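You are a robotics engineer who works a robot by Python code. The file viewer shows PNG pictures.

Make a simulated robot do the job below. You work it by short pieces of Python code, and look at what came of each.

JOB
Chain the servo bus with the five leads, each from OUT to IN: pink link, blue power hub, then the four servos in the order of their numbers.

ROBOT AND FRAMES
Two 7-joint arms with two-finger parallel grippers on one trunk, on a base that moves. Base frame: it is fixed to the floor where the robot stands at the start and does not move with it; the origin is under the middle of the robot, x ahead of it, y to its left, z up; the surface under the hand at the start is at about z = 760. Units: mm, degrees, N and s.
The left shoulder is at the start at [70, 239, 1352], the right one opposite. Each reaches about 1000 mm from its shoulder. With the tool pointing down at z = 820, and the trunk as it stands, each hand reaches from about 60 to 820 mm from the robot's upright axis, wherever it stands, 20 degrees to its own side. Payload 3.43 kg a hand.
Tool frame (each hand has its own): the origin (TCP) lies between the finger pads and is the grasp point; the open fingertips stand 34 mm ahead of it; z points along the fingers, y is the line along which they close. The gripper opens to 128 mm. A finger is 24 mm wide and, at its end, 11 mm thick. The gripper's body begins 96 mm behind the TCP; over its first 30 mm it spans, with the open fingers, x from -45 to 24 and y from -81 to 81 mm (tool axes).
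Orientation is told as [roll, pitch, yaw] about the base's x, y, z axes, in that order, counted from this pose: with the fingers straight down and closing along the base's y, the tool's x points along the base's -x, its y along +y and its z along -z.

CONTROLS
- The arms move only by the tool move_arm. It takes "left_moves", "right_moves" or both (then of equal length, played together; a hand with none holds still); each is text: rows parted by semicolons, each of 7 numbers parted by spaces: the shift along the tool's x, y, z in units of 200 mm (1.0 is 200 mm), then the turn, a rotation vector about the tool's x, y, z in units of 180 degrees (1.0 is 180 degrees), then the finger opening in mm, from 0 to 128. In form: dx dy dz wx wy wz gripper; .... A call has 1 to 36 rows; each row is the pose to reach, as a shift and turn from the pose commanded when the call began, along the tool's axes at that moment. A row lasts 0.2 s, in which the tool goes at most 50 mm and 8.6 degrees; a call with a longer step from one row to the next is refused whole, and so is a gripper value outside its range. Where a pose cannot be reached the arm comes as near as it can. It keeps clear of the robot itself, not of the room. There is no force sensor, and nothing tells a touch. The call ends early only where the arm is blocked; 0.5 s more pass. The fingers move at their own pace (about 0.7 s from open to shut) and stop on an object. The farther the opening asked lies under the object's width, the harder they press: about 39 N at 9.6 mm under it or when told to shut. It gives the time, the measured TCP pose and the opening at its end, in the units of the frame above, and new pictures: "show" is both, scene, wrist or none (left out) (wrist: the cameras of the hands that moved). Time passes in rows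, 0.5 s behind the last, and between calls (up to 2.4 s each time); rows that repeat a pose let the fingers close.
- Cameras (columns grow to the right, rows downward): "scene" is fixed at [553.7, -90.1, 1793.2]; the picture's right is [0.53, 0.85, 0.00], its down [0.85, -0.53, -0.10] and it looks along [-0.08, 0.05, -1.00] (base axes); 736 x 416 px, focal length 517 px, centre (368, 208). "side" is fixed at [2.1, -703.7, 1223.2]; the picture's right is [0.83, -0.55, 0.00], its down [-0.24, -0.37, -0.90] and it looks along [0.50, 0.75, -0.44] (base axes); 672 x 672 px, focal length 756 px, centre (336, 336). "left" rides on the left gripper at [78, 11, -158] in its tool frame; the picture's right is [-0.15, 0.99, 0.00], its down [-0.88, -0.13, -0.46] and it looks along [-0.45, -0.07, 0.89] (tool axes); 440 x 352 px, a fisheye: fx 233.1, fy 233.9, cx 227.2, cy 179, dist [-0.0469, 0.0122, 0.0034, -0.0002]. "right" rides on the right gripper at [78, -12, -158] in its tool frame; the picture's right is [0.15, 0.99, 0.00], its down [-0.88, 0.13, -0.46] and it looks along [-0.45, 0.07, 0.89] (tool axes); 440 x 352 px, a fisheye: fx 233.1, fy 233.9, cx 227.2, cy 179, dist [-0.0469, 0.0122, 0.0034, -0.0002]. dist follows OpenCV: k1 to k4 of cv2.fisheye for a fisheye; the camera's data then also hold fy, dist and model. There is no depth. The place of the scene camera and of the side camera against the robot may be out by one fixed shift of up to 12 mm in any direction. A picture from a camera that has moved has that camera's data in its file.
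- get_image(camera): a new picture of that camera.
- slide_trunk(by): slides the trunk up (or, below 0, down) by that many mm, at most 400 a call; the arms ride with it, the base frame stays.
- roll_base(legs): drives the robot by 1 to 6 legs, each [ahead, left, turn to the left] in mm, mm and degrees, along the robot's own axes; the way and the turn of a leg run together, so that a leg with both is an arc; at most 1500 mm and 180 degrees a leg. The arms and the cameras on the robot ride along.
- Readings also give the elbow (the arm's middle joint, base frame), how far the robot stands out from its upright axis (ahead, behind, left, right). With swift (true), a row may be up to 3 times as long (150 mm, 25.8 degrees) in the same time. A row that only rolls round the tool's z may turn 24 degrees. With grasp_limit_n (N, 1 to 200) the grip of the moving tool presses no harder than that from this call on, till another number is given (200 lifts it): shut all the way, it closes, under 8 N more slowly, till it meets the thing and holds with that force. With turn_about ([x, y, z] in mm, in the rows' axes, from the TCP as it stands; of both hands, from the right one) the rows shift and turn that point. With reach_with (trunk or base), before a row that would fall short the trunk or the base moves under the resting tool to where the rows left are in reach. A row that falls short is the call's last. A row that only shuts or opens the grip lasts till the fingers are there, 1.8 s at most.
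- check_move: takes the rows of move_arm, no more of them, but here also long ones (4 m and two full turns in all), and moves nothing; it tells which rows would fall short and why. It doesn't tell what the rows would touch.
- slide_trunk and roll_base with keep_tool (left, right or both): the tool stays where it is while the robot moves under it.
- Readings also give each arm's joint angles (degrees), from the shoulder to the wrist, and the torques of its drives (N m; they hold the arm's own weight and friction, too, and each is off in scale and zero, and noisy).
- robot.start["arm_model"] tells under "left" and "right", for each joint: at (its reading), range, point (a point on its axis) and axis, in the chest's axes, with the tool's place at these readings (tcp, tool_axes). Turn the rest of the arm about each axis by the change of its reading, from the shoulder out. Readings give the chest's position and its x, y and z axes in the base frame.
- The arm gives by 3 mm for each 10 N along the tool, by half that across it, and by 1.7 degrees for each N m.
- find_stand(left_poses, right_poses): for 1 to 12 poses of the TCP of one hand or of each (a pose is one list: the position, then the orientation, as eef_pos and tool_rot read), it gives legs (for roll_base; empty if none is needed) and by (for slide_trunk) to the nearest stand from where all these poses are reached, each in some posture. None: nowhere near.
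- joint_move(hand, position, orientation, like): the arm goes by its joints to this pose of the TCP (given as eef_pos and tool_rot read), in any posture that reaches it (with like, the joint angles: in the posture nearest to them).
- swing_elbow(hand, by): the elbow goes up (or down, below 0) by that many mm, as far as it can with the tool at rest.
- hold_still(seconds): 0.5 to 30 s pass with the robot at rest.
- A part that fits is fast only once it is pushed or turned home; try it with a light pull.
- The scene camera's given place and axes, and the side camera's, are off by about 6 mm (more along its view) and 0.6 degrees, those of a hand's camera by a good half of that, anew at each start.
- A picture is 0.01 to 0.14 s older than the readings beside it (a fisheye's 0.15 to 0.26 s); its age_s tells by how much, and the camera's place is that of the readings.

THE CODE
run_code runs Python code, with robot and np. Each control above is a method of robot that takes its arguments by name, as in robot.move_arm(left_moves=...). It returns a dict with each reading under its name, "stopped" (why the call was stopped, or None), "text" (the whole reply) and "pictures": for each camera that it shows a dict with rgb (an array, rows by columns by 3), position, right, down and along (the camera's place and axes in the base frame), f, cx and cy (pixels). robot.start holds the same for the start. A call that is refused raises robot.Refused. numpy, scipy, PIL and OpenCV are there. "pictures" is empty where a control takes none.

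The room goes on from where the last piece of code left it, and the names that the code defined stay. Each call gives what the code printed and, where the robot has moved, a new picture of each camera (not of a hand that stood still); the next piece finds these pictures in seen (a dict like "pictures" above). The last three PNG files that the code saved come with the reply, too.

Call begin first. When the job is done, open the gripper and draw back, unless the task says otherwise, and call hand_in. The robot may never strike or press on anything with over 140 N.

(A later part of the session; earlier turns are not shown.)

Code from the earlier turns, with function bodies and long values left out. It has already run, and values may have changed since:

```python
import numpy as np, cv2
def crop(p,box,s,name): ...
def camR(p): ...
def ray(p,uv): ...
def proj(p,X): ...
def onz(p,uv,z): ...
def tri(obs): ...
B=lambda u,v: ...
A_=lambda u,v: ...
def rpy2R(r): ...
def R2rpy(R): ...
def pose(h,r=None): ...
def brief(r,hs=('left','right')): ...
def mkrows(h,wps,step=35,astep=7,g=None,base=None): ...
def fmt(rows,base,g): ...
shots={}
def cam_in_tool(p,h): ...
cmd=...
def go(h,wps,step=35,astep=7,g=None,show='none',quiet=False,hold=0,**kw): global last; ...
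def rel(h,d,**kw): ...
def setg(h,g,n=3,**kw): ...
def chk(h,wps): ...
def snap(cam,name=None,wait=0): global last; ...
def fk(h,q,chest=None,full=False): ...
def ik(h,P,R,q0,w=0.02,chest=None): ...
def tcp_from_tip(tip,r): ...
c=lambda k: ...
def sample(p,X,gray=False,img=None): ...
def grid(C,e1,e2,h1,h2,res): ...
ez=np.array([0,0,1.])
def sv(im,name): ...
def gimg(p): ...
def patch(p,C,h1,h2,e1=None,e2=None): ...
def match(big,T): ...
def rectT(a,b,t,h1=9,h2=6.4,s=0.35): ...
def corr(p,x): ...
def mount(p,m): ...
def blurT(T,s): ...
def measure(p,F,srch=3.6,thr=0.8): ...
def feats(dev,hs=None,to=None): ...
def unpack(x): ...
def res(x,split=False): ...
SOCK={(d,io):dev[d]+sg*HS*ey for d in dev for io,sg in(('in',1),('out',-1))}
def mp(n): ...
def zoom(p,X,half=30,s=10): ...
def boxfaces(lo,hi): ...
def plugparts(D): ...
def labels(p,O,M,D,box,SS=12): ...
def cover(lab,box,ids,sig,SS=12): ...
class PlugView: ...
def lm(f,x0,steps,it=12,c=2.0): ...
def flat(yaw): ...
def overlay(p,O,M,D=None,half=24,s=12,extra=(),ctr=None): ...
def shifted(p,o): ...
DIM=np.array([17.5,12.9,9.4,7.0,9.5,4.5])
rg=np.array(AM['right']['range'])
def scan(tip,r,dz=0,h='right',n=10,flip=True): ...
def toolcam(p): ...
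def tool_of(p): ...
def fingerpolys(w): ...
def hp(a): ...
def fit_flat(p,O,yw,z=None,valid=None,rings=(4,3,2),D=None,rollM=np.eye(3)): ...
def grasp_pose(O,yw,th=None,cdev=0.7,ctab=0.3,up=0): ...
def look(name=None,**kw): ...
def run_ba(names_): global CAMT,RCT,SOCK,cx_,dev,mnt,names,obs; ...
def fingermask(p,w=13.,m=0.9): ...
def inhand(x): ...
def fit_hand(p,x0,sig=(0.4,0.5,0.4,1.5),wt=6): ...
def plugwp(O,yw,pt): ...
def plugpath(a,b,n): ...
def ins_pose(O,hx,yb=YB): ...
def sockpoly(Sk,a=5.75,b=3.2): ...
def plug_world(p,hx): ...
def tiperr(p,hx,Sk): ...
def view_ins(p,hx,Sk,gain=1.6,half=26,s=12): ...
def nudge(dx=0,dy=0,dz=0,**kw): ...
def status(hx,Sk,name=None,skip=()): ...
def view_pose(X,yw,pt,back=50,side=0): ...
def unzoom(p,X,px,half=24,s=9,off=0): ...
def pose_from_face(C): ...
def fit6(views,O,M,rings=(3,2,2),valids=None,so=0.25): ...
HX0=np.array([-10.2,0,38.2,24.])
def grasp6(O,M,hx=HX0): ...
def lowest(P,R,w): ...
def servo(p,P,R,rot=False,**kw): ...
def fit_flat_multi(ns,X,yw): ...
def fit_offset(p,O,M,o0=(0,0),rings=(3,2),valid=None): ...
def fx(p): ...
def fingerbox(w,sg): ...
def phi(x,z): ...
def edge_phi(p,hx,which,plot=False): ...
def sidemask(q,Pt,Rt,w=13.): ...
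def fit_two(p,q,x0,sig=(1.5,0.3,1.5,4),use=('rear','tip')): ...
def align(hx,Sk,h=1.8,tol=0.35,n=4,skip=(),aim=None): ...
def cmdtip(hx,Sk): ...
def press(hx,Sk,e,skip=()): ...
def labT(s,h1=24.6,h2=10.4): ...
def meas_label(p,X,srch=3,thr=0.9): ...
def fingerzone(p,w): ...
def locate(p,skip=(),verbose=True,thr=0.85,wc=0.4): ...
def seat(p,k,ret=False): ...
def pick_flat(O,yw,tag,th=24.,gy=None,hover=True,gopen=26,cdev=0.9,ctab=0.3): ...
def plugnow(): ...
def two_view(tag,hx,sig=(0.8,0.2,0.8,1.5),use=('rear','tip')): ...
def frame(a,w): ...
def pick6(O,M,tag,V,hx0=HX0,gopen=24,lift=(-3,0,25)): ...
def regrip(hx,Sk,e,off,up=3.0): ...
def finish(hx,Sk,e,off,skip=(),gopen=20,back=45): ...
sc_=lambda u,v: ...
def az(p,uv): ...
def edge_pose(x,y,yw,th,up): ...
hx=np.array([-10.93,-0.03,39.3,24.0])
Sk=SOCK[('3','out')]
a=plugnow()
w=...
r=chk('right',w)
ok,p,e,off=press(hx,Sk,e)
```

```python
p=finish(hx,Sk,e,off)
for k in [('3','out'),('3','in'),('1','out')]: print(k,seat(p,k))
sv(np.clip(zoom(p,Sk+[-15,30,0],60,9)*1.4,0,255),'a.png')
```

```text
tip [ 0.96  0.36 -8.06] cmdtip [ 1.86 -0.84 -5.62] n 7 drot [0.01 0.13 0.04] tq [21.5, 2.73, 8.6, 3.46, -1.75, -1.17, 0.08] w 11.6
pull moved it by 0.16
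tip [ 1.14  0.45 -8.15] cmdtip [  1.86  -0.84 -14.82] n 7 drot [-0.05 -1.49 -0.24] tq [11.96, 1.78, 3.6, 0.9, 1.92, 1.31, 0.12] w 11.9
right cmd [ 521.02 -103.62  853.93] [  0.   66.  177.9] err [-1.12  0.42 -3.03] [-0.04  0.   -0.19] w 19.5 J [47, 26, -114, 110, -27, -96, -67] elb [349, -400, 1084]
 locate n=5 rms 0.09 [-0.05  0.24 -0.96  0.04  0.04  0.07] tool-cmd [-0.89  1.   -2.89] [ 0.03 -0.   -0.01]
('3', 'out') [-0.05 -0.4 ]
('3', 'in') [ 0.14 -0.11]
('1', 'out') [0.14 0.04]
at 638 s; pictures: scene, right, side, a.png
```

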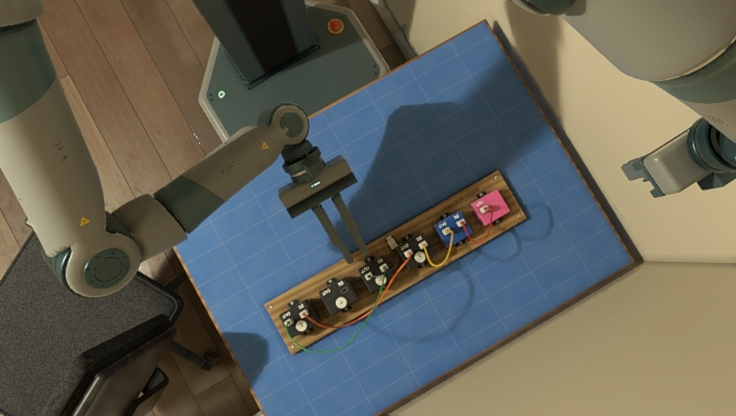

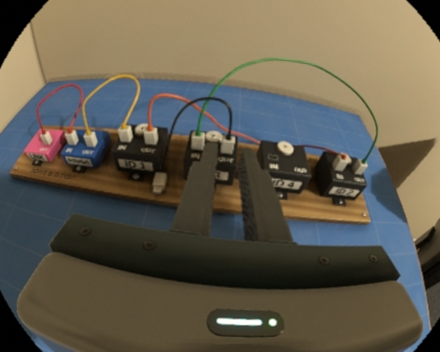

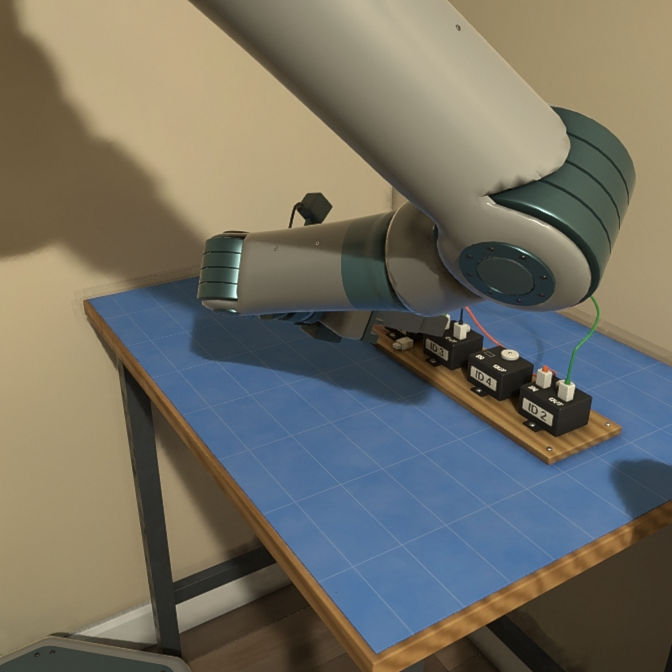

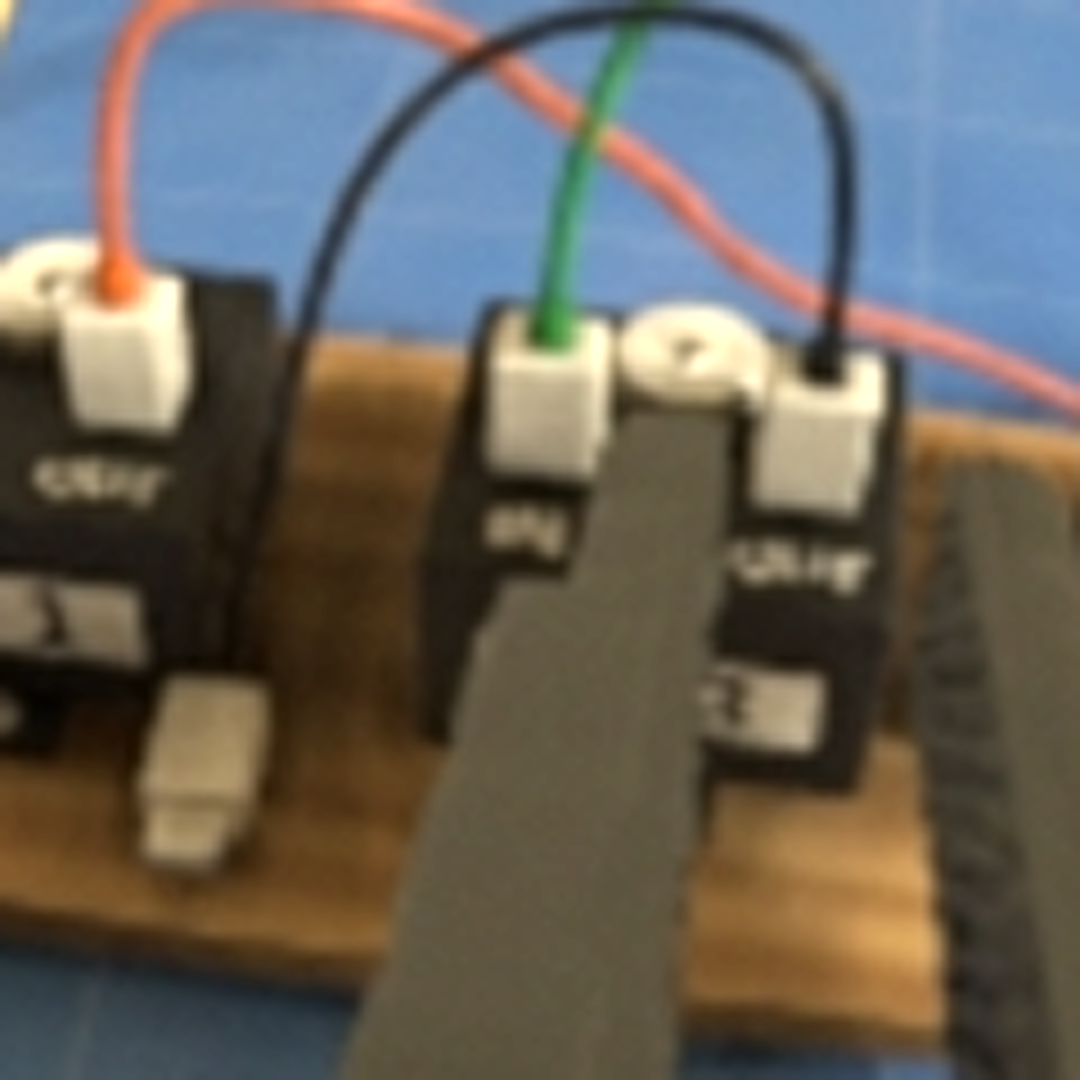

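```python
sd=fx(snap('side')); sc=fx(snap('scene'))
X,res=tri([(p,np.array([159.5,183.])),(sd,np.array([402,343.5])),(sc,np.array([391.5,242.]))]); print(X,res)
P,R=view_pose(X,178,55,65); print(P,P+34*R[:,2])
go('right',[(cmd['right'][0]+[-25,0,15],None),(P+[-25,0,15],R),(P,R)],step=20)
p1=look('m1'); sd=fx(snap('side','m1s')); sc=fx(snap('scene','m1c'))
sv(np.clip(np.hstack([zoom(p1,X,40,8),zoom(sd,X,40,8),zoom(sc,X,40,8)])*1.5,0,255),'a.png')
```

```text
[561.23 -34.02 775.62] [array([-0.52, -0.11]), array([0.24, 0.01]), array([-0.31,  0.02])]
[490.89 -27.97 839.44] [518.72 -28.94 819.93]
right cmd [490.89 -27.97 839.44] [  0.  55. 178.] err [-0.29  0.67 -0.34] [-0.12 -0.1  -0.06] w 19.5 J [45, 18, -108, 110, -15, -98, -73] elb [355, -342, 1058]
 locate n=9 rms 0.07 [-0.16  0.6  -0.03  0.01  0.02 -0.01] tool-cmd [-0.44  1.1   0.23] [-0.09 -0.05 -0.05]
at 641 s; pictures: scene, right, side, a.png
```

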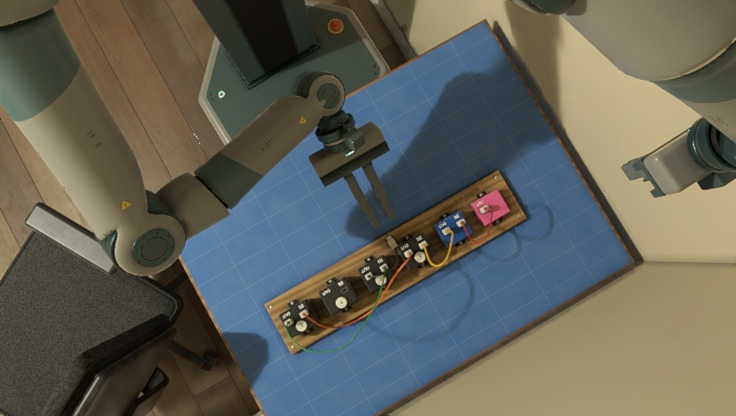

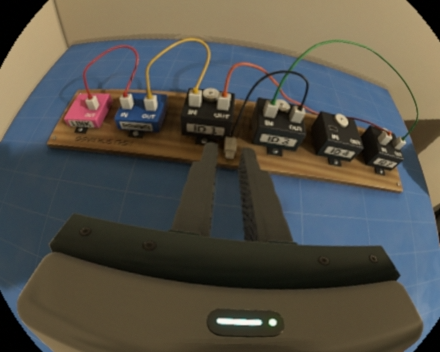

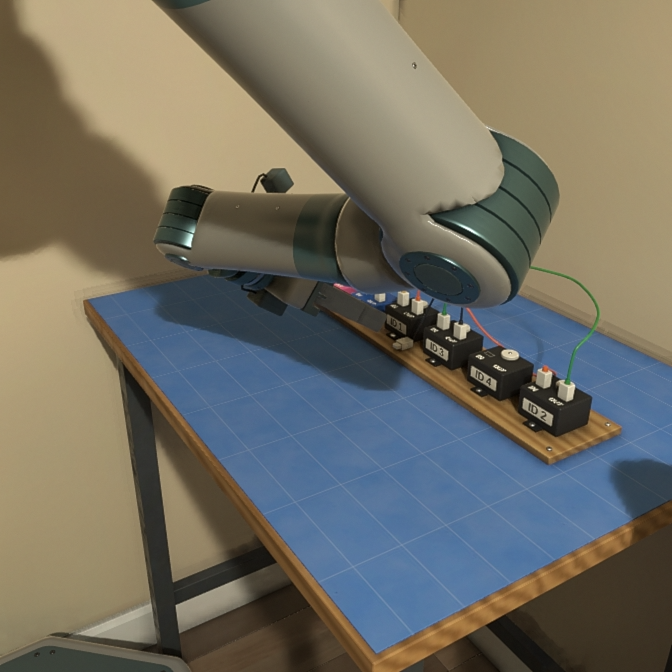

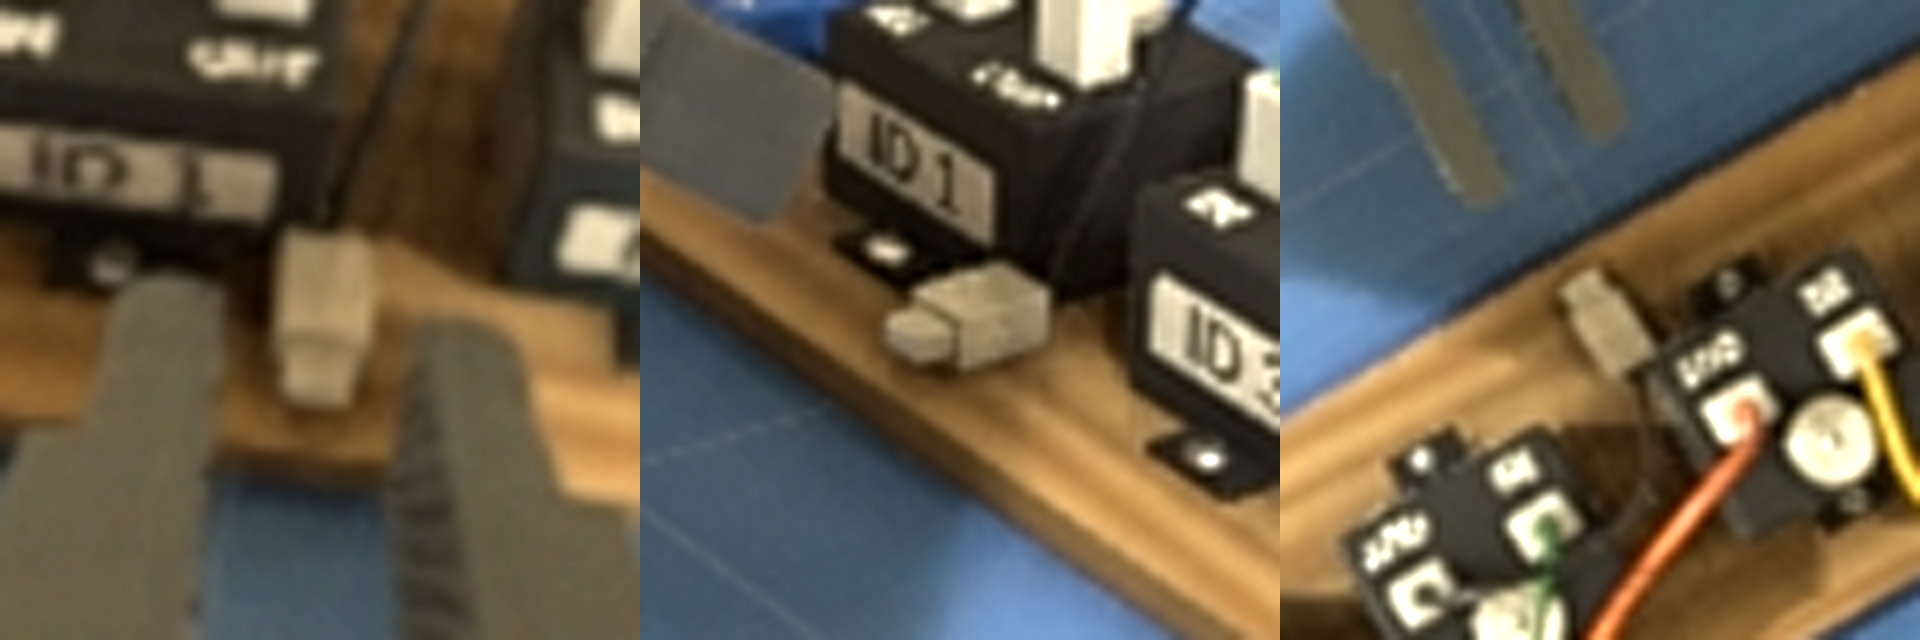

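```python
print(HX0,DIM,rg)
Og=np.array([556,-33.5,775.]); Mg=frame([-1,0.05,-0.2],[-0.05,-1,0]); print(Mg, flat(177))
V=[shots['k3L'],p1][1:]+[p,sd]
O,M,offs=fit6(V,Og,Mg,rings=(4,3,2,2))
sv(np.clip(np.hstack([overlay(v,O,M,half=22) for v in V+[sc]])*1.5,0,255),'a.png')
Sk1=SOCK[('1','out')]
print('ID1 corner',tri([(p1,proj(p1,X)+(np.array([335,112])-320)/8),(sd,proj(sd,X)+(np.array([1032-640,120])-320)/8)]))
```

```text
[-10.2   0.   38.2  24. ] [17.5 12.9  9.4  7.   9.5  4.5] [[ -66.  170.]
 [ -23.  147.]
 [-147.  147.]
 [   2.  144.]
 [-164.  164.]
 [-115.  115.]
 [-172.  172.]]
[[-0.98 -0.05 -0.2 ]
 [ 0.05 -1.    0.01]
 [-0.2   0.    0.98]] [[-1.   -0.05  0.  ]
 [ 0.05 -1.    0.  ]
 [ 0.    0.    1.  ]]
fit6 [554.93 -33.95 775.44] a [-1.    0.01 -0.02] w [-0.01 -1.   -0.02] t [-0.02 -0.02  1.  ] rms 0.75 [-0.01 -0.08 -0.    0.16  0.03 -0.09]
ID1 corner (array([575.17, -31.92, 806.12]), [array([ 0.33, -0.81]), array([-0.5 ,  0.48])])
at 641 s; pictures: none, as the robot has not moved
```

```python
R=rpy2R((0,9,179.4)); P=np.array([547.3,-33.9,771.7])-R@np.array([-12,0,34.])
print(P,lowest(P,R,19))
w=[(P+[-45,0,35],rpy2R((0,30,179))),(P+[-22,0,22],R),(P+[-6,0,10],R)]
r=chk('right',w)
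go('right',w,step=12,g=20)
p=look('m2'); servo(p,P+[-1.5,0,5],R,step=4)
p=look('m3'); Pt,Rt=tool_of(p); print(P-Pt); sd=fx(snap('side'))
ex_=[Pt+np.array(F)@Rt.T for F in fingerpolys(20)]
sv(np.clip(np.hstack([overlay(p,O,M,half=30,extra=ex_),overlay(sd,O,M,half=30,extra=ex_)])*1.5,0,255),'a.png')
```

```text
[553.83 -33.97 807.16] [[547.51 -13.4  771.7 ]
 [547.09 -54.4  771.7 ]
 [571.22 -13.65 775.45]
 [570.79 -54.65 775.45]]
every row is in reach
right cmd [547.83 -33.97 817.16] [  0.    9.  179.4] err [-0.53 -0.63 -0.66] [ 0.1  -0.   -0.08] w 19.5 J [55, 19, -90, 94, 46, -79, -100] elb [409, -350, 1124]
 locate n=9 rms 0.08 [-1.21  0.59 -1.12  0.06  0.01 -0.09] tool-cmd [-1.9   0.21 -1.5 ] [ 0.1  -0.02 -0.17]
right cmd [554.23 -34.17 813.66] [  0.    9.  179.4] err [-1.33 -0.03 -0.96] [ 0.1  -0.   -0.08] w 19.5 J [55, 19, -90, 93, 47, -79, -101] elb [412, -350, 1122]
 locate n=9 rms 0.08 [-0.83  0.74 -0.81  0.06  0.   -0.06] tool-cmd [-2.15  1.44 -1.  ] [ 0.09 -0.03 -0.16]
[ 1.75 -1.24 -5.5 ]
at 645 s; pictures: scene, right, side, a.png
```

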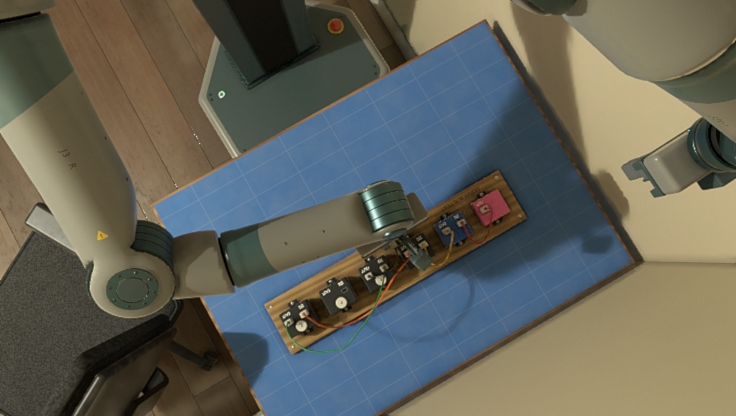

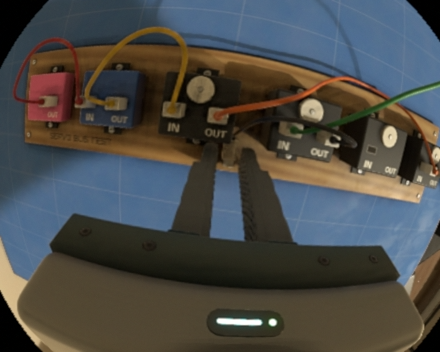

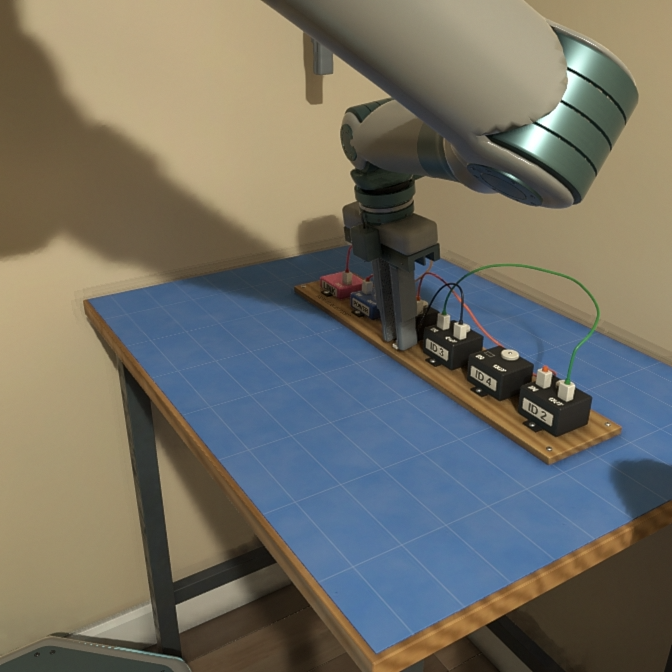

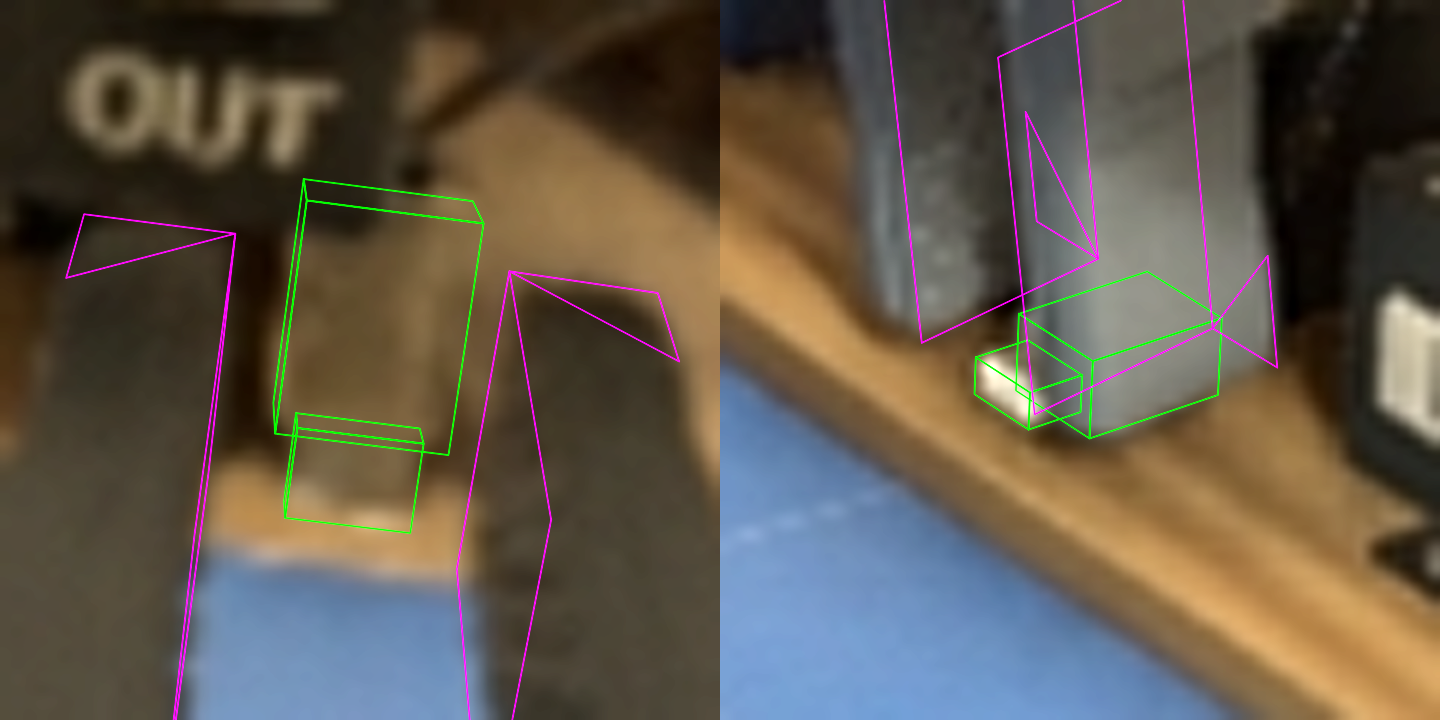

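```python
servo(p,P+[-0.3,0.3,0.3],R,step=3,g=17,hold=2); setg('right',0,4)
p=look('m4'); Pt,Rt=tool_of(p); hp=np.r_[Rt.T@(O-Pt),-8.0]; hp[1]=0; print(hp); hx=hp
rel('right',(-12,0,8),step=5)
sd=fx(snap('side','m5s',0.5)); sc=shots['m1c']; sc=fx(sc)
from scipy import ndimage as ndi
def cmask(q,c):
    I=q['rgb'].astype(int); r,g,b=I[...,0],I[...,1],I[...,2]
    return (g>r+15)&(g>b+12) if c=='g' else (r>g+65)&(r>b+80)&(r>120)
def wire3(qa,qb,c,box):
    ma=cmask(qa,c); dt=ndi.distance_transform_edt(~cmask(qb,c)); out=[]
    vs,us=np.nonzero(ma)
    for u,v in list(zip(us,vs))[::3]:
        d=ray(qa,np.array([u,v],float)); t=np.arange(600,1100,1.); X=qa['position']+t[:,None]*d
        ok=np.all((X>box[0])&(X<box[1]),1)
        if not ok.any(): continue
        X=X[ok]; uv=proj(qb,X); dd=ndi.map_coordinates(dt,[uv[:,1],uv[:,0]],order=1,mode='nearest')
        if dd.min()<0.6: out.append(X[dd<dd.min()+0.3].mean(0))
    return np.array(out)
G=wire3(sd,sc,'g',np.array([[570,-330,820],[720,-60,960]])); Rr=wire3(sd,sc,'r',np.array([[585,-250,800],[680,-15,910]]))
print(G[np.argsort(-G[:,1])][::4].round()); print(Rr[np.argsort(-Rr[:,1])][::4].round())
```

```text
right cmd [555.68 -35.11 808.46] [  0.    9.  179.4] err [-0.68  1.81 -1.06] [-0.  -0.  -0.2] w 16.7 J [54, 19, -90, 92, 46, -78, -101] elb [408, -345, 1119]
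right cmd [555.68 -35.11 808.46] [  0.    9.  179.4] err [-0.78  2.31 -1.06] [-0.  -0.3 -0. ] w 11.9 J [54, 19, -90, 92, 46, -78, -101] elb [407, -348, 1120]
 locate n=9 rms 0.07 [-0.4   1.01 -0.35 -0.1  -0.02 -0.1 ] tool-cmd [-1.28  2.15 -0.85] [-0.14 -0.19 -0.18]
[-4.61  0.   31.84 -8.  ]
right cmd [543.68 -35.11 816.46] [  0.    9.  179.4] err [-0.08  1.61 -0.46] [-0.  -0.4 -0. ] w 11.9 J [54, 19, -90, 95, 46, -80, -99] elb [407, -350, 1118]
[[ 595.  -73.  824.]
 [ 617.  -96.  885.]
 [ 621. -101.  888.]
 [ 626. -106.  890.]
 [ 629. -112.  894.]
 [ 642. -128.  896.]
 [ 645. -135.  898.]
 [ 647. -142.  901.]
 [ 650. -147.  900.]
 [ 652. -151.  899.]
 [ 636. -257.  894.]
 [ 588. -259.  937.]
 [ 589. -260.  934.]
 [ 637. -260.  887.]
 [ 637. -261.  874.]
 [ 638. -262.  890.]
 [ 637. -262.  876.]
 [ 638. -263.  883.]
 [ 600. -264.  926.]
 [ 608. -265.  919.]
 [ 596. -275.  868.]
 [ 605. -275.  873.]
 [ 601. -275.  870.]
 [ 597. -275.  867.]
 [ 594. -275.  864.]
 [ 591. -275.  858.]
 [ 599. -276.  867.]]
[[623. -79. 830.]]
at 650 s; pictures: scene, right, side
```

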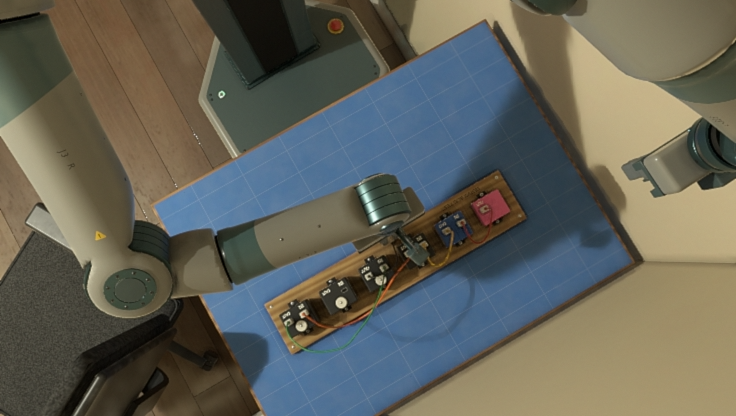

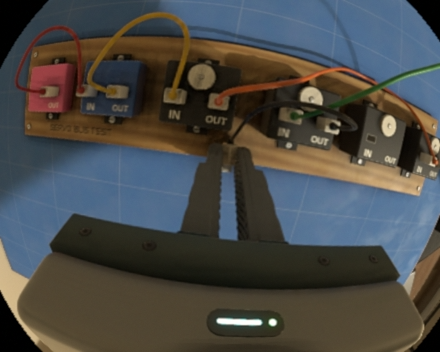

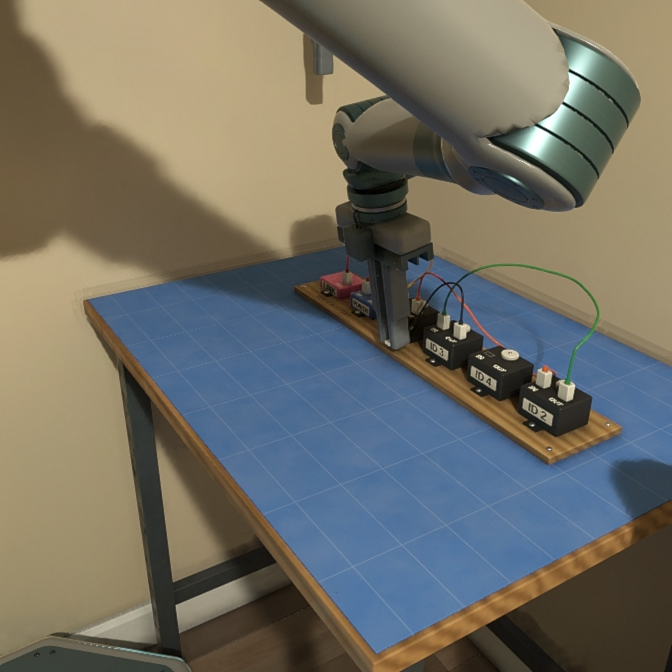

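```python
a=plugnow(); print(a)
w=plugpath(a,(505,-70,785,170,9),2)+plugpath((505,-70,785,170,9),(474,-102,772,163,9),2)
go('right',w,step=10)
p=look('m6'); P,R=plugwp((474,-102,765.7),163,9); servo(p,P,R,step=3,hold=1)
p=look('m7'); print(plug_world(p,hx)[0])
setg('right',17,3); p=look('m8'); sd=fx(snap('side'))
O,M=plug_world(shots['m7L'],hx)
sv(np.clip(np.hstack([overlay(p,O,M,half=30),overlay(sd,O,M,half=30)])*1.5,0,255),'a.png')
```

```text
[544.11 -35.12 784.29 179.4    9.  ]
right cmd [ 473.59 -101.88  804.17] [  0.   9. 163.] err [-1.89  2.98 -1.67] [ 0.16 -0.15  0.23] w 11.9 J [48, 28, -90, 108, 39, -84, -80] elb [360, -414, 1099]
 locate n=11 rms 0.04 [-0.04  0.35 -0.86  0.05  0.01  0.09] tool-cmd [-1.38  1.65 -1.77] [0.11 0.01 0.24]
right cmd [ 474.98 -103.53  799.64] [  0.   9. 163.] err [ 0.52  0.53 -2.24] [ 0.19 -0.06  0.43] w 11.9 J [48, 28, -90, 107, 39, -84, -81] elb [363, -417, 1097]
 locate n=11 rms 0.04 [-0.85  1.32 -0.74  0.02  0.04  0.05] tool-cmd [-1.59  1.85 -1.92] [ 0.12 -0.01  0.27]
[ 473.79 -101.73  765.55]
right cmd [ 474.98 -103.53  799.64] [  0.   9. 163.] err [ 0.42  1.63 -1.54] [ 0.28 -0.09 -0.15] w 17.0 J [48, 28, -89, 107, 39, -84, -81] elb [363, -417, 1097]
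 locate n=11 rms 0.05 [-0.65  0.57 -0.55  0.02  0.03 -0.12] tool-cmd [-0.76  1.51 -1.91] [ 0.17 -0.   -0.22]
at 656 s; pictures: scene, right, side, a.png
```

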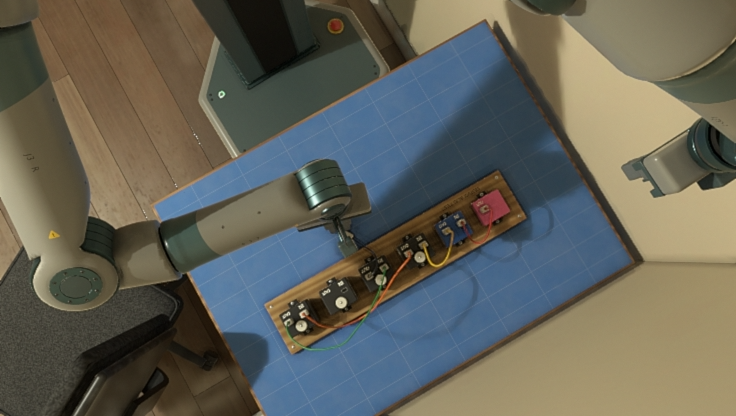

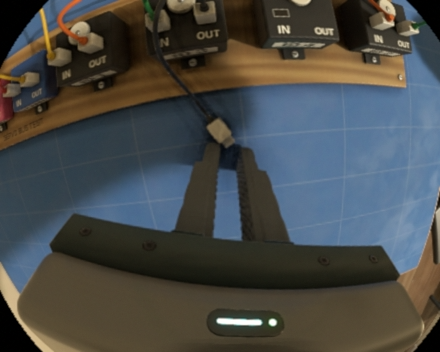

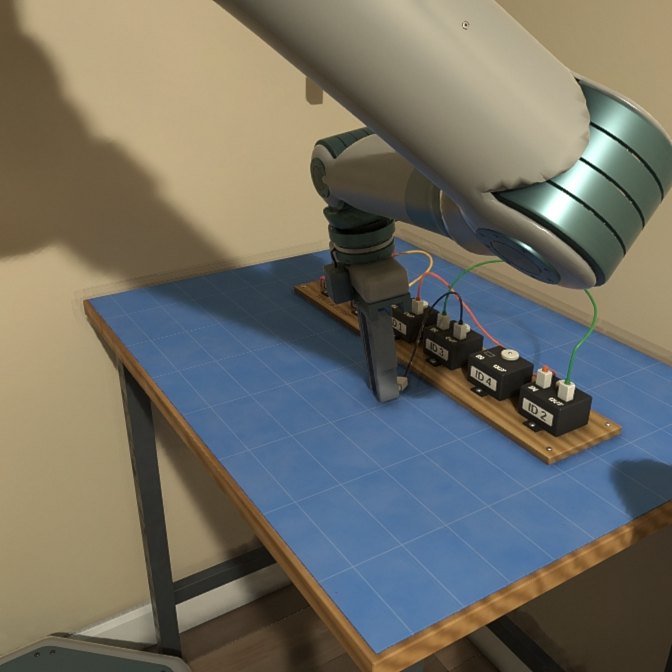

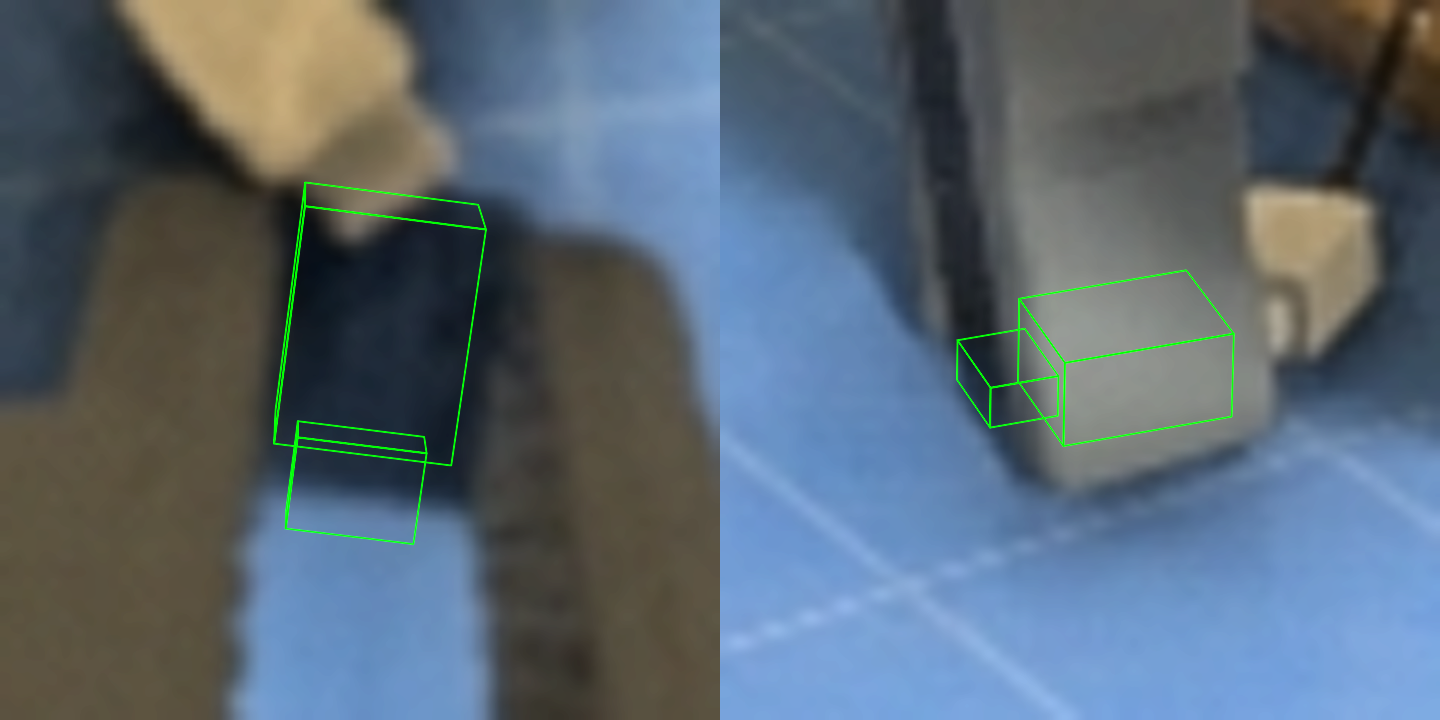

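```python
Xg=onz(p,np.array([219,131.]),772); print(Xg)
go('right',[(cmd['right'][0]+[-14,3,2],None),(cmd['right'][0]+[-35,5,30],None)],step=8,g=24)
V=[]
for i,(yw_,pt_) in enumerate([(150,40),(180,45),(210,35)]):
    P,R=view_pose(Xg,yw_,pt_,58); print(P+34*R[:,2])
    r=chk('right',[(P,R)])
    go('right',[(P,R)],step=20,quiet=True); V.append(look('n%d'%i))
sd=fx(snap('side','ns')); sc=fx(snap('scene','nc'))
sv(np.clip(np.hstack([zoom(v,Xg,26,8) for v in V+[sd]])*1.5,0,255),'a.png')
```

```text
[ 504.4  -100.15  772.  ]
right cmd [439.98 -98.53 829.64] [  0.   9. 163.] err [-0.78  2.03 -1.14] [ 0.25  0.13 -0.17] w 23.7 J [47, 29, -90, 115, 39, -90, -76] elb [356, -420, 1100]
[482.16 -83.61 819.22]
every row is in reach
 locate n=10 rms 0.06 [-0.63  0.65 -0.18  0.08  0.07 -0.02] tool-cmd [-1.59  1.49 -1.49] [ 0.09  0.   -0.04]
[472.86 -96.94 816.64]
every row is in reach
 locate n=9 rms 0.08 [-0.5   0.53  0.37 -0.03  0.03  0.13] tool-cmd [-1.24  0.74 -1.31] [-0.17 -0.1   0.18]
[ 482.61 -109.03  821.44]
every row is in reach
 locate n=8 rms 0.19 [-0.38  0.49 -0.29 -0.02  0.04  0.04] tool-cmd [-1.18  0.52 -1.27] [-0.08  0.07  0.07]
at 664 s; pictures: scene, right, side, a.png
```

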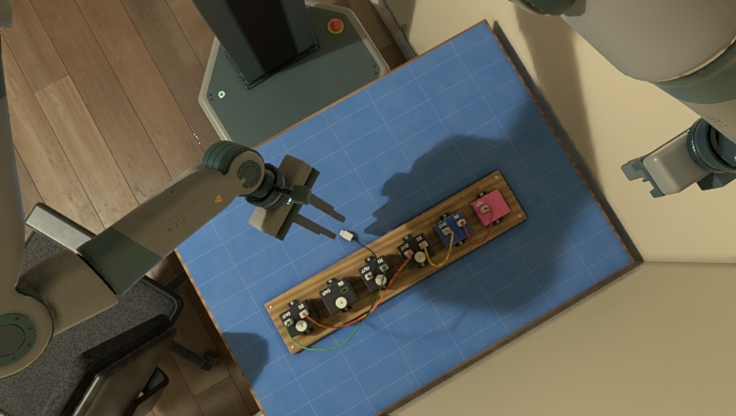

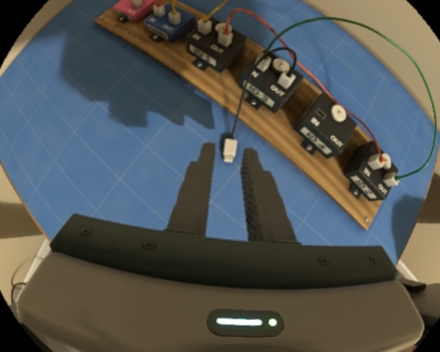

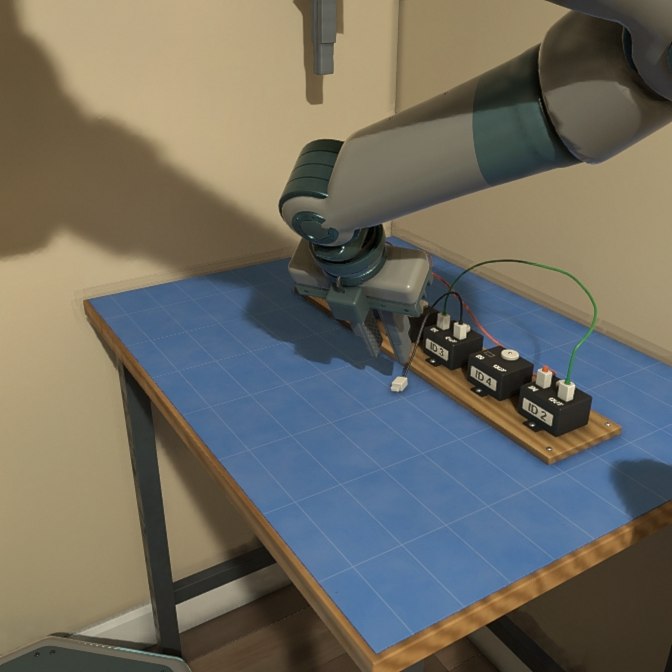

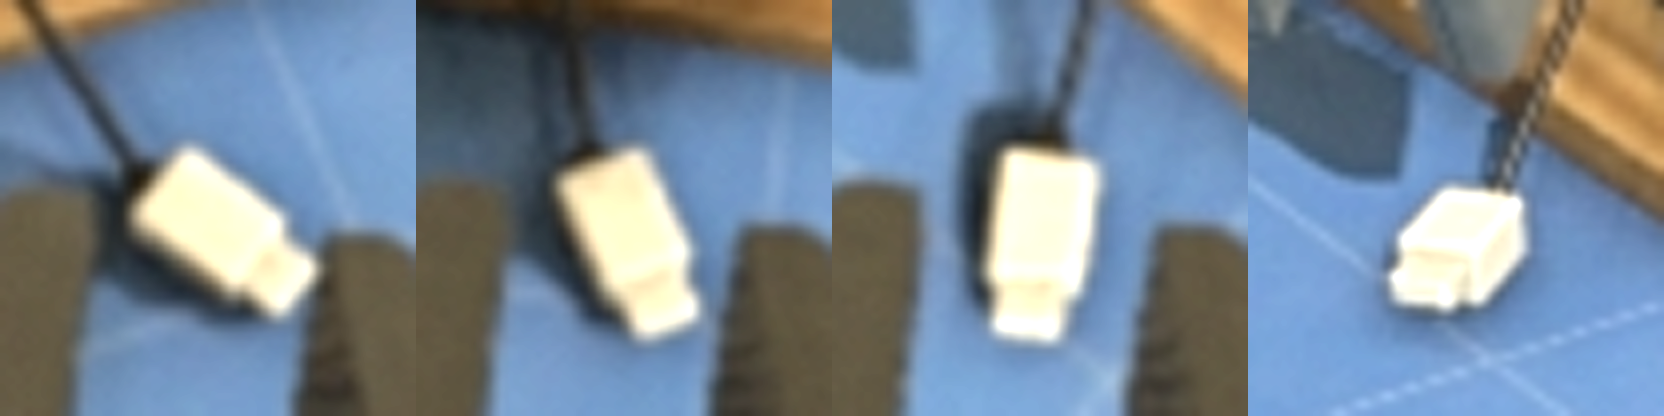

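```python
Og=onz(V[2],proj(V[2],Xg)+(np.array([1035-832,285])-208)/8,767); print(Og)
c,s=np.cos(np.radians(10)),np.sin(np.radians(10)); F=flat(212); Mg=frame(F[:,0]*c-ez*s,F[:,1])
O,M,offs=fit6(V+[sd],Og,Mg,rings=(4,3,2,2))
sv(np.hstack([overlay(v,O,M,half=20,s=11) for v in V+[sd]]),'a.png')
P,R=grasp6(O,M,HX0); print(P,R2rpy(R),lowest(P,R,22)[:,2]); print('cam',P+R@[88,-12,-165],'body',[ (P+R@[24,y,-96]).round() for y in(-63,0,63)])
print(scan(P+34*R[:,2],R2rpy(R)))
```

```text
[ 496.38 -105.83  767.  ]
fit6 [ 497.04 -104.45  766.44] a [-0.88 -0.48  0.02] w [ 0.48 -0.87  0.07] t [-0.02  0.07  1.  ] rms 0.99 [ 0.13  0.15 -0.03  0.02 -0.11 -0.03  0.13 -0.03]
[518.33 -90.21 796.55] [   4.65  -25.18 -153.16] [769.38 772.61 759.17 762.39]
cam [640.02  -0.24 907.05] body [array([540.,  -0., 868.]), array([571., -55., 873.]), array([ 601., -110.,  878.])]
m 27 [65, 11, -104, 71, 83, -88, -144] elb [453, -292, 1162]
at 664 s; pictures: a.png
```

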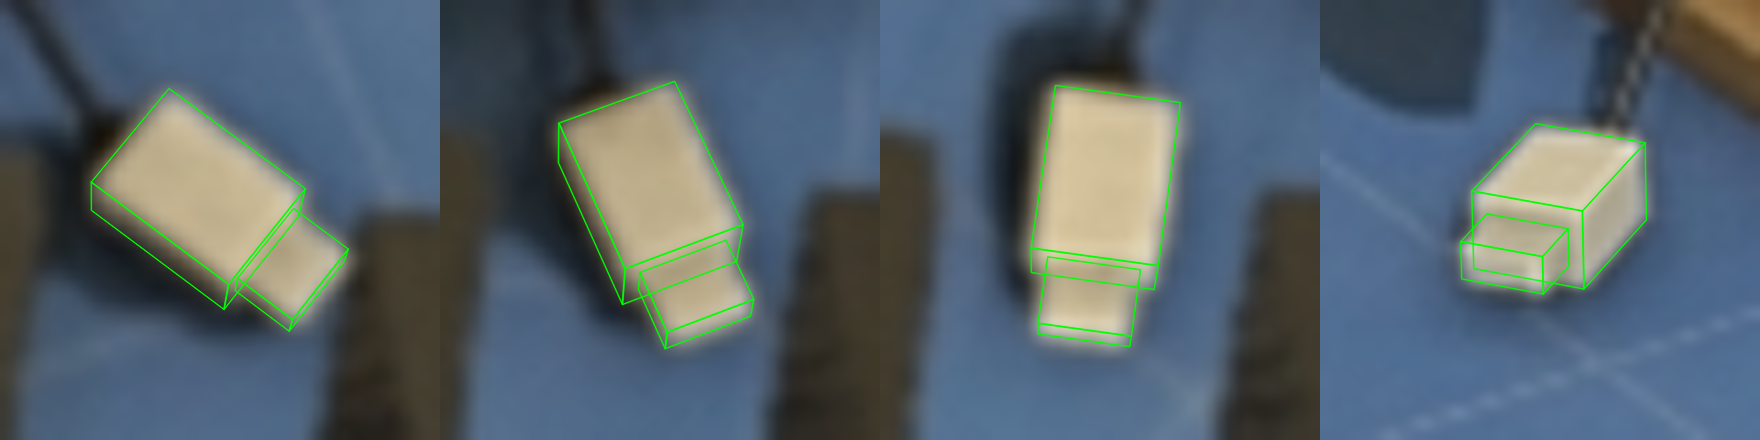

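```python
for v in V: print(fit_flat(v,O,209))
O,yw,e=fit_flat(V[2],O,209)
Sk=SOCK[('4','in')]
for pt in(66,70,72): print(pt,scan(Sk+[0,0,11],(0,pt,177.9)))
P,R=grasp_pose(O,yw,20,up=35)
w=[(P+[-25,-10,15],rpy2R((0,5,yw))),(P,R)]
r=chk('right',w+[grasp_pose(O,yw,20)])
if 'every row' in r['text']:
    go('right',w,step=15,astep=6,g=28)
    p=look('q0'); O,yw,e=fit_flat(p,O,yw); print(O,yw,e)
    sd=fx(snap('side')); sv(np.hstack([zoom(sd,np.array([580,-70,850.]),80,5),overlay(p,O,flat(yw),half=25,s=16)]),'a.png')
```

```text
(array([ 496.63, -104.66,  765.4 ]), np.float64(209.09893297737105), np.float64(0.888757278518944))
(array([ 497.32, -104.33,  765.4 ]), np.float64(209.27712791640707), np.float64(0.9975953261350612))
(array([ 497.15, -104.14,  765.4 ]), np.float64(209.0488545817268), np.float64(1.0536994927817485))
66 m 37 [19, 33, -70, 107, -38, -68, -92] elb [200, -448, 999]
70 m 39 [20, 33, -74, 105, -44, -69, -86] elb [205, -447, 1000]
72 m 40 [20, 33, -76, 104, -47, -69, -83] elb [208, -447, 1001]
every row is in reach
right cmd [517.79 -92.68 831.85] [   0.    -20.   -150.95] err [-1.89  2.08  0.05] [-0.07 -0.27  0.12] w 27.8 J [78, 13, -122, 82, 96, -69, -141] elb [483, -308, 1257]
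 locate n=6 rms 0.03 [-0.45  1.3  -0.07 -0.04  0.02 -0.02] tool-cmd [-1.89  2.25 -0.21] [-0.06 -0.13  0.06]
[ 496.22 -104.46  765.4 ] 208.97565714877064 0.876608264669364
at 667 s; pictures: scene, right, side, a.png
```

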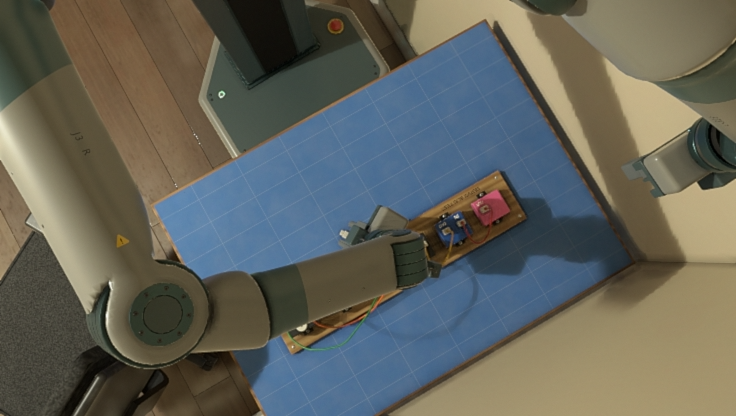

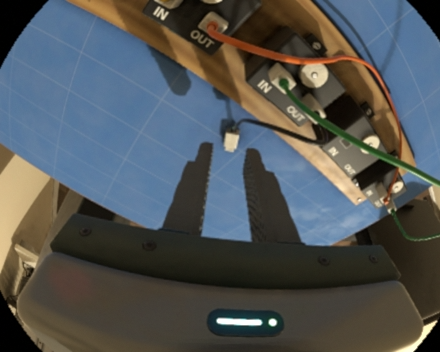

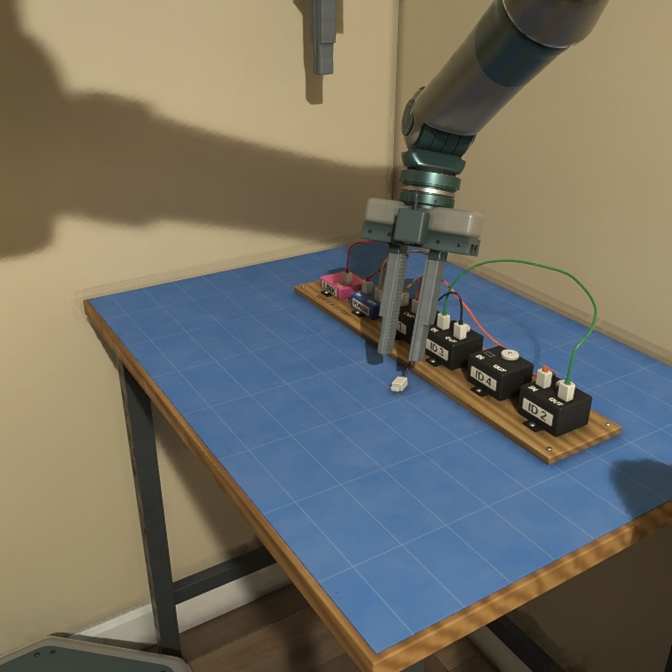

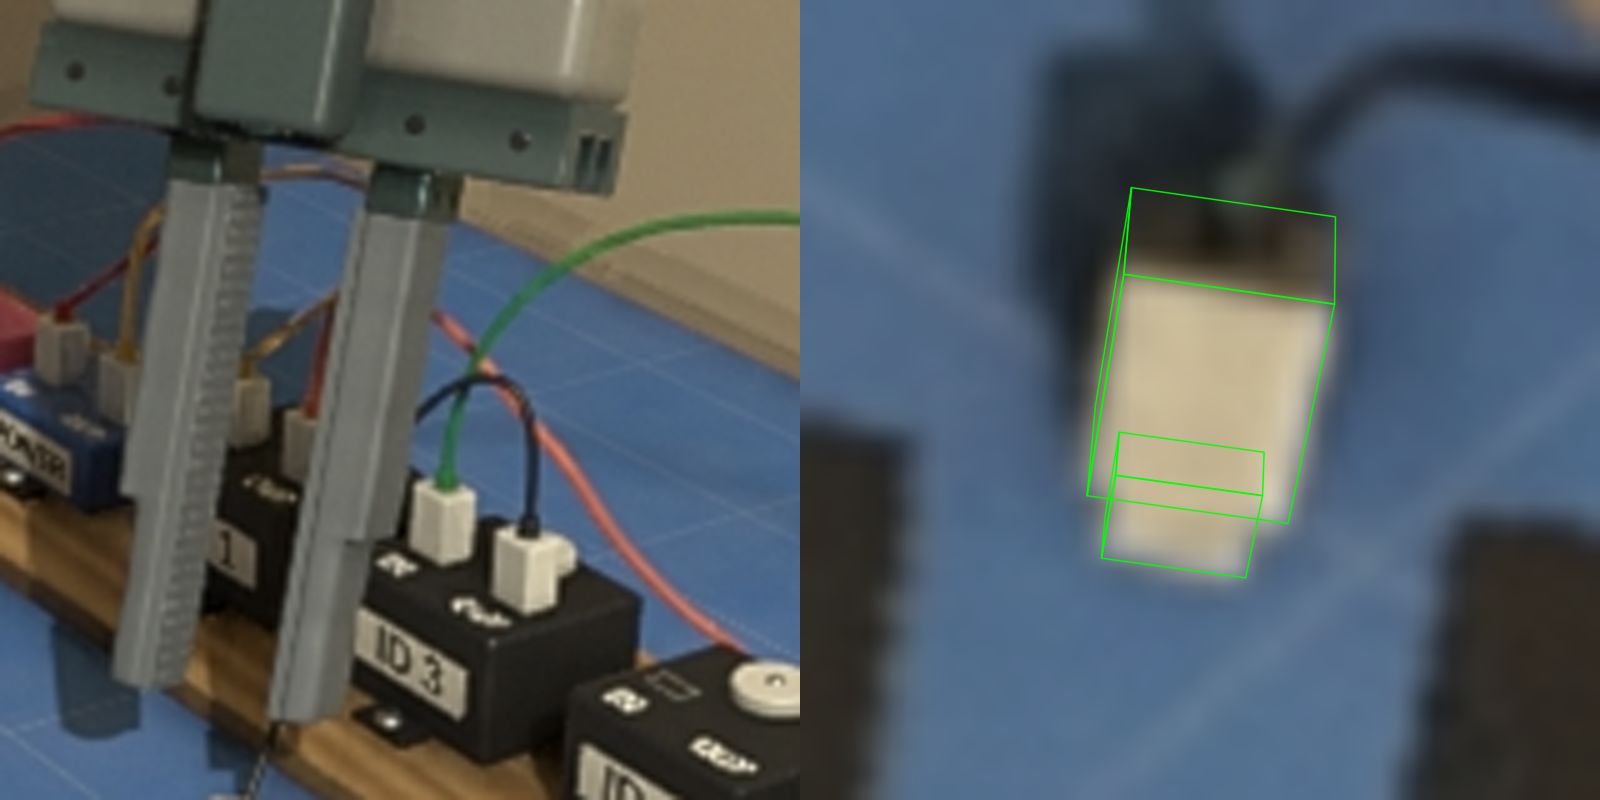

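```python
th=20.
P,R=grasp_pose(O,yw,th,cdev=0.9,up=5); servo(p,P,R,g=24,step=8)
p=look('q1'); O1,yw1,e=fit_flat(p,O,yw,rings=(3,2)); print('plug',O1,yw1,e)
if e<1.6: O,yw=O1,yw1
assert np.linalg.norm(O1-O)<2.5
P,R=grasp_pose(O,yw,th,cdev=0.9,ctab=0.5); servo(p,P,R,g=21,step=3)
p=look('q2'); O1,yw1,e=fit_flat(p,O,yw,rings=(2,)); Pt,Rt=tool_of(p); print('plug',O1,yw1,e,'target-tool',P-Pt)
sd=fx(snap('side'))
ex_=[Pt+np.array(F)@Rt.T for F in fingerpolys(21)]
sv(np.clip(np.hstack([overlay(p,O,flat(yw),half=25,s=14,extra=ex_),overlay(sd,O,flat(yw),half=25,s=14,extra=ex_)])*1.3,0,255),'a.png')
```

```text
right cmd [518.94 -95.17 802.07] [   0.    -20.   -151.02] err [-1.54  0.57 -0.47] [-0.07 -0.27  0.19] w 24.0 J [75, 12, -122, 78, 95, -68, -143] elb [474, -302, 1232]
 locate n=3 rms 0.19 [-1.5   0.1  -0.54  0.04  0.02  0.1 ] tool-cmd [-2.9   0.24 -0.76] [ 0.01 -0.1   0.2 ]
plug [ 496.08 -104.76  765.4 ] 209.691484799916 1.037457348005513
right cmd [519.67 -93.2  797.82] [   0.    -20.   -150.31] err [ 0.23  0.3  -1.42] [ 0.18 -0.13 -0.13] w 20.9 J [74, 11, -122, 76, 95, -68, -144] elb [474, -297, 1228]
 locate n=1 rms 0.01 [-0.58  0.38  0.02  0.01  0.02 -0.01] tool-cmd [-1.36  0.81 -1.16] [ 0.11 -0.06 -0.08]
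plug [ 495.98 -104.57  765.4 ] 209.82659189549386 1.152045035416959 target-tool [-1.55 -0.58  0.4 ]
at 671 s; pictures: scene, right, side, a.png
```

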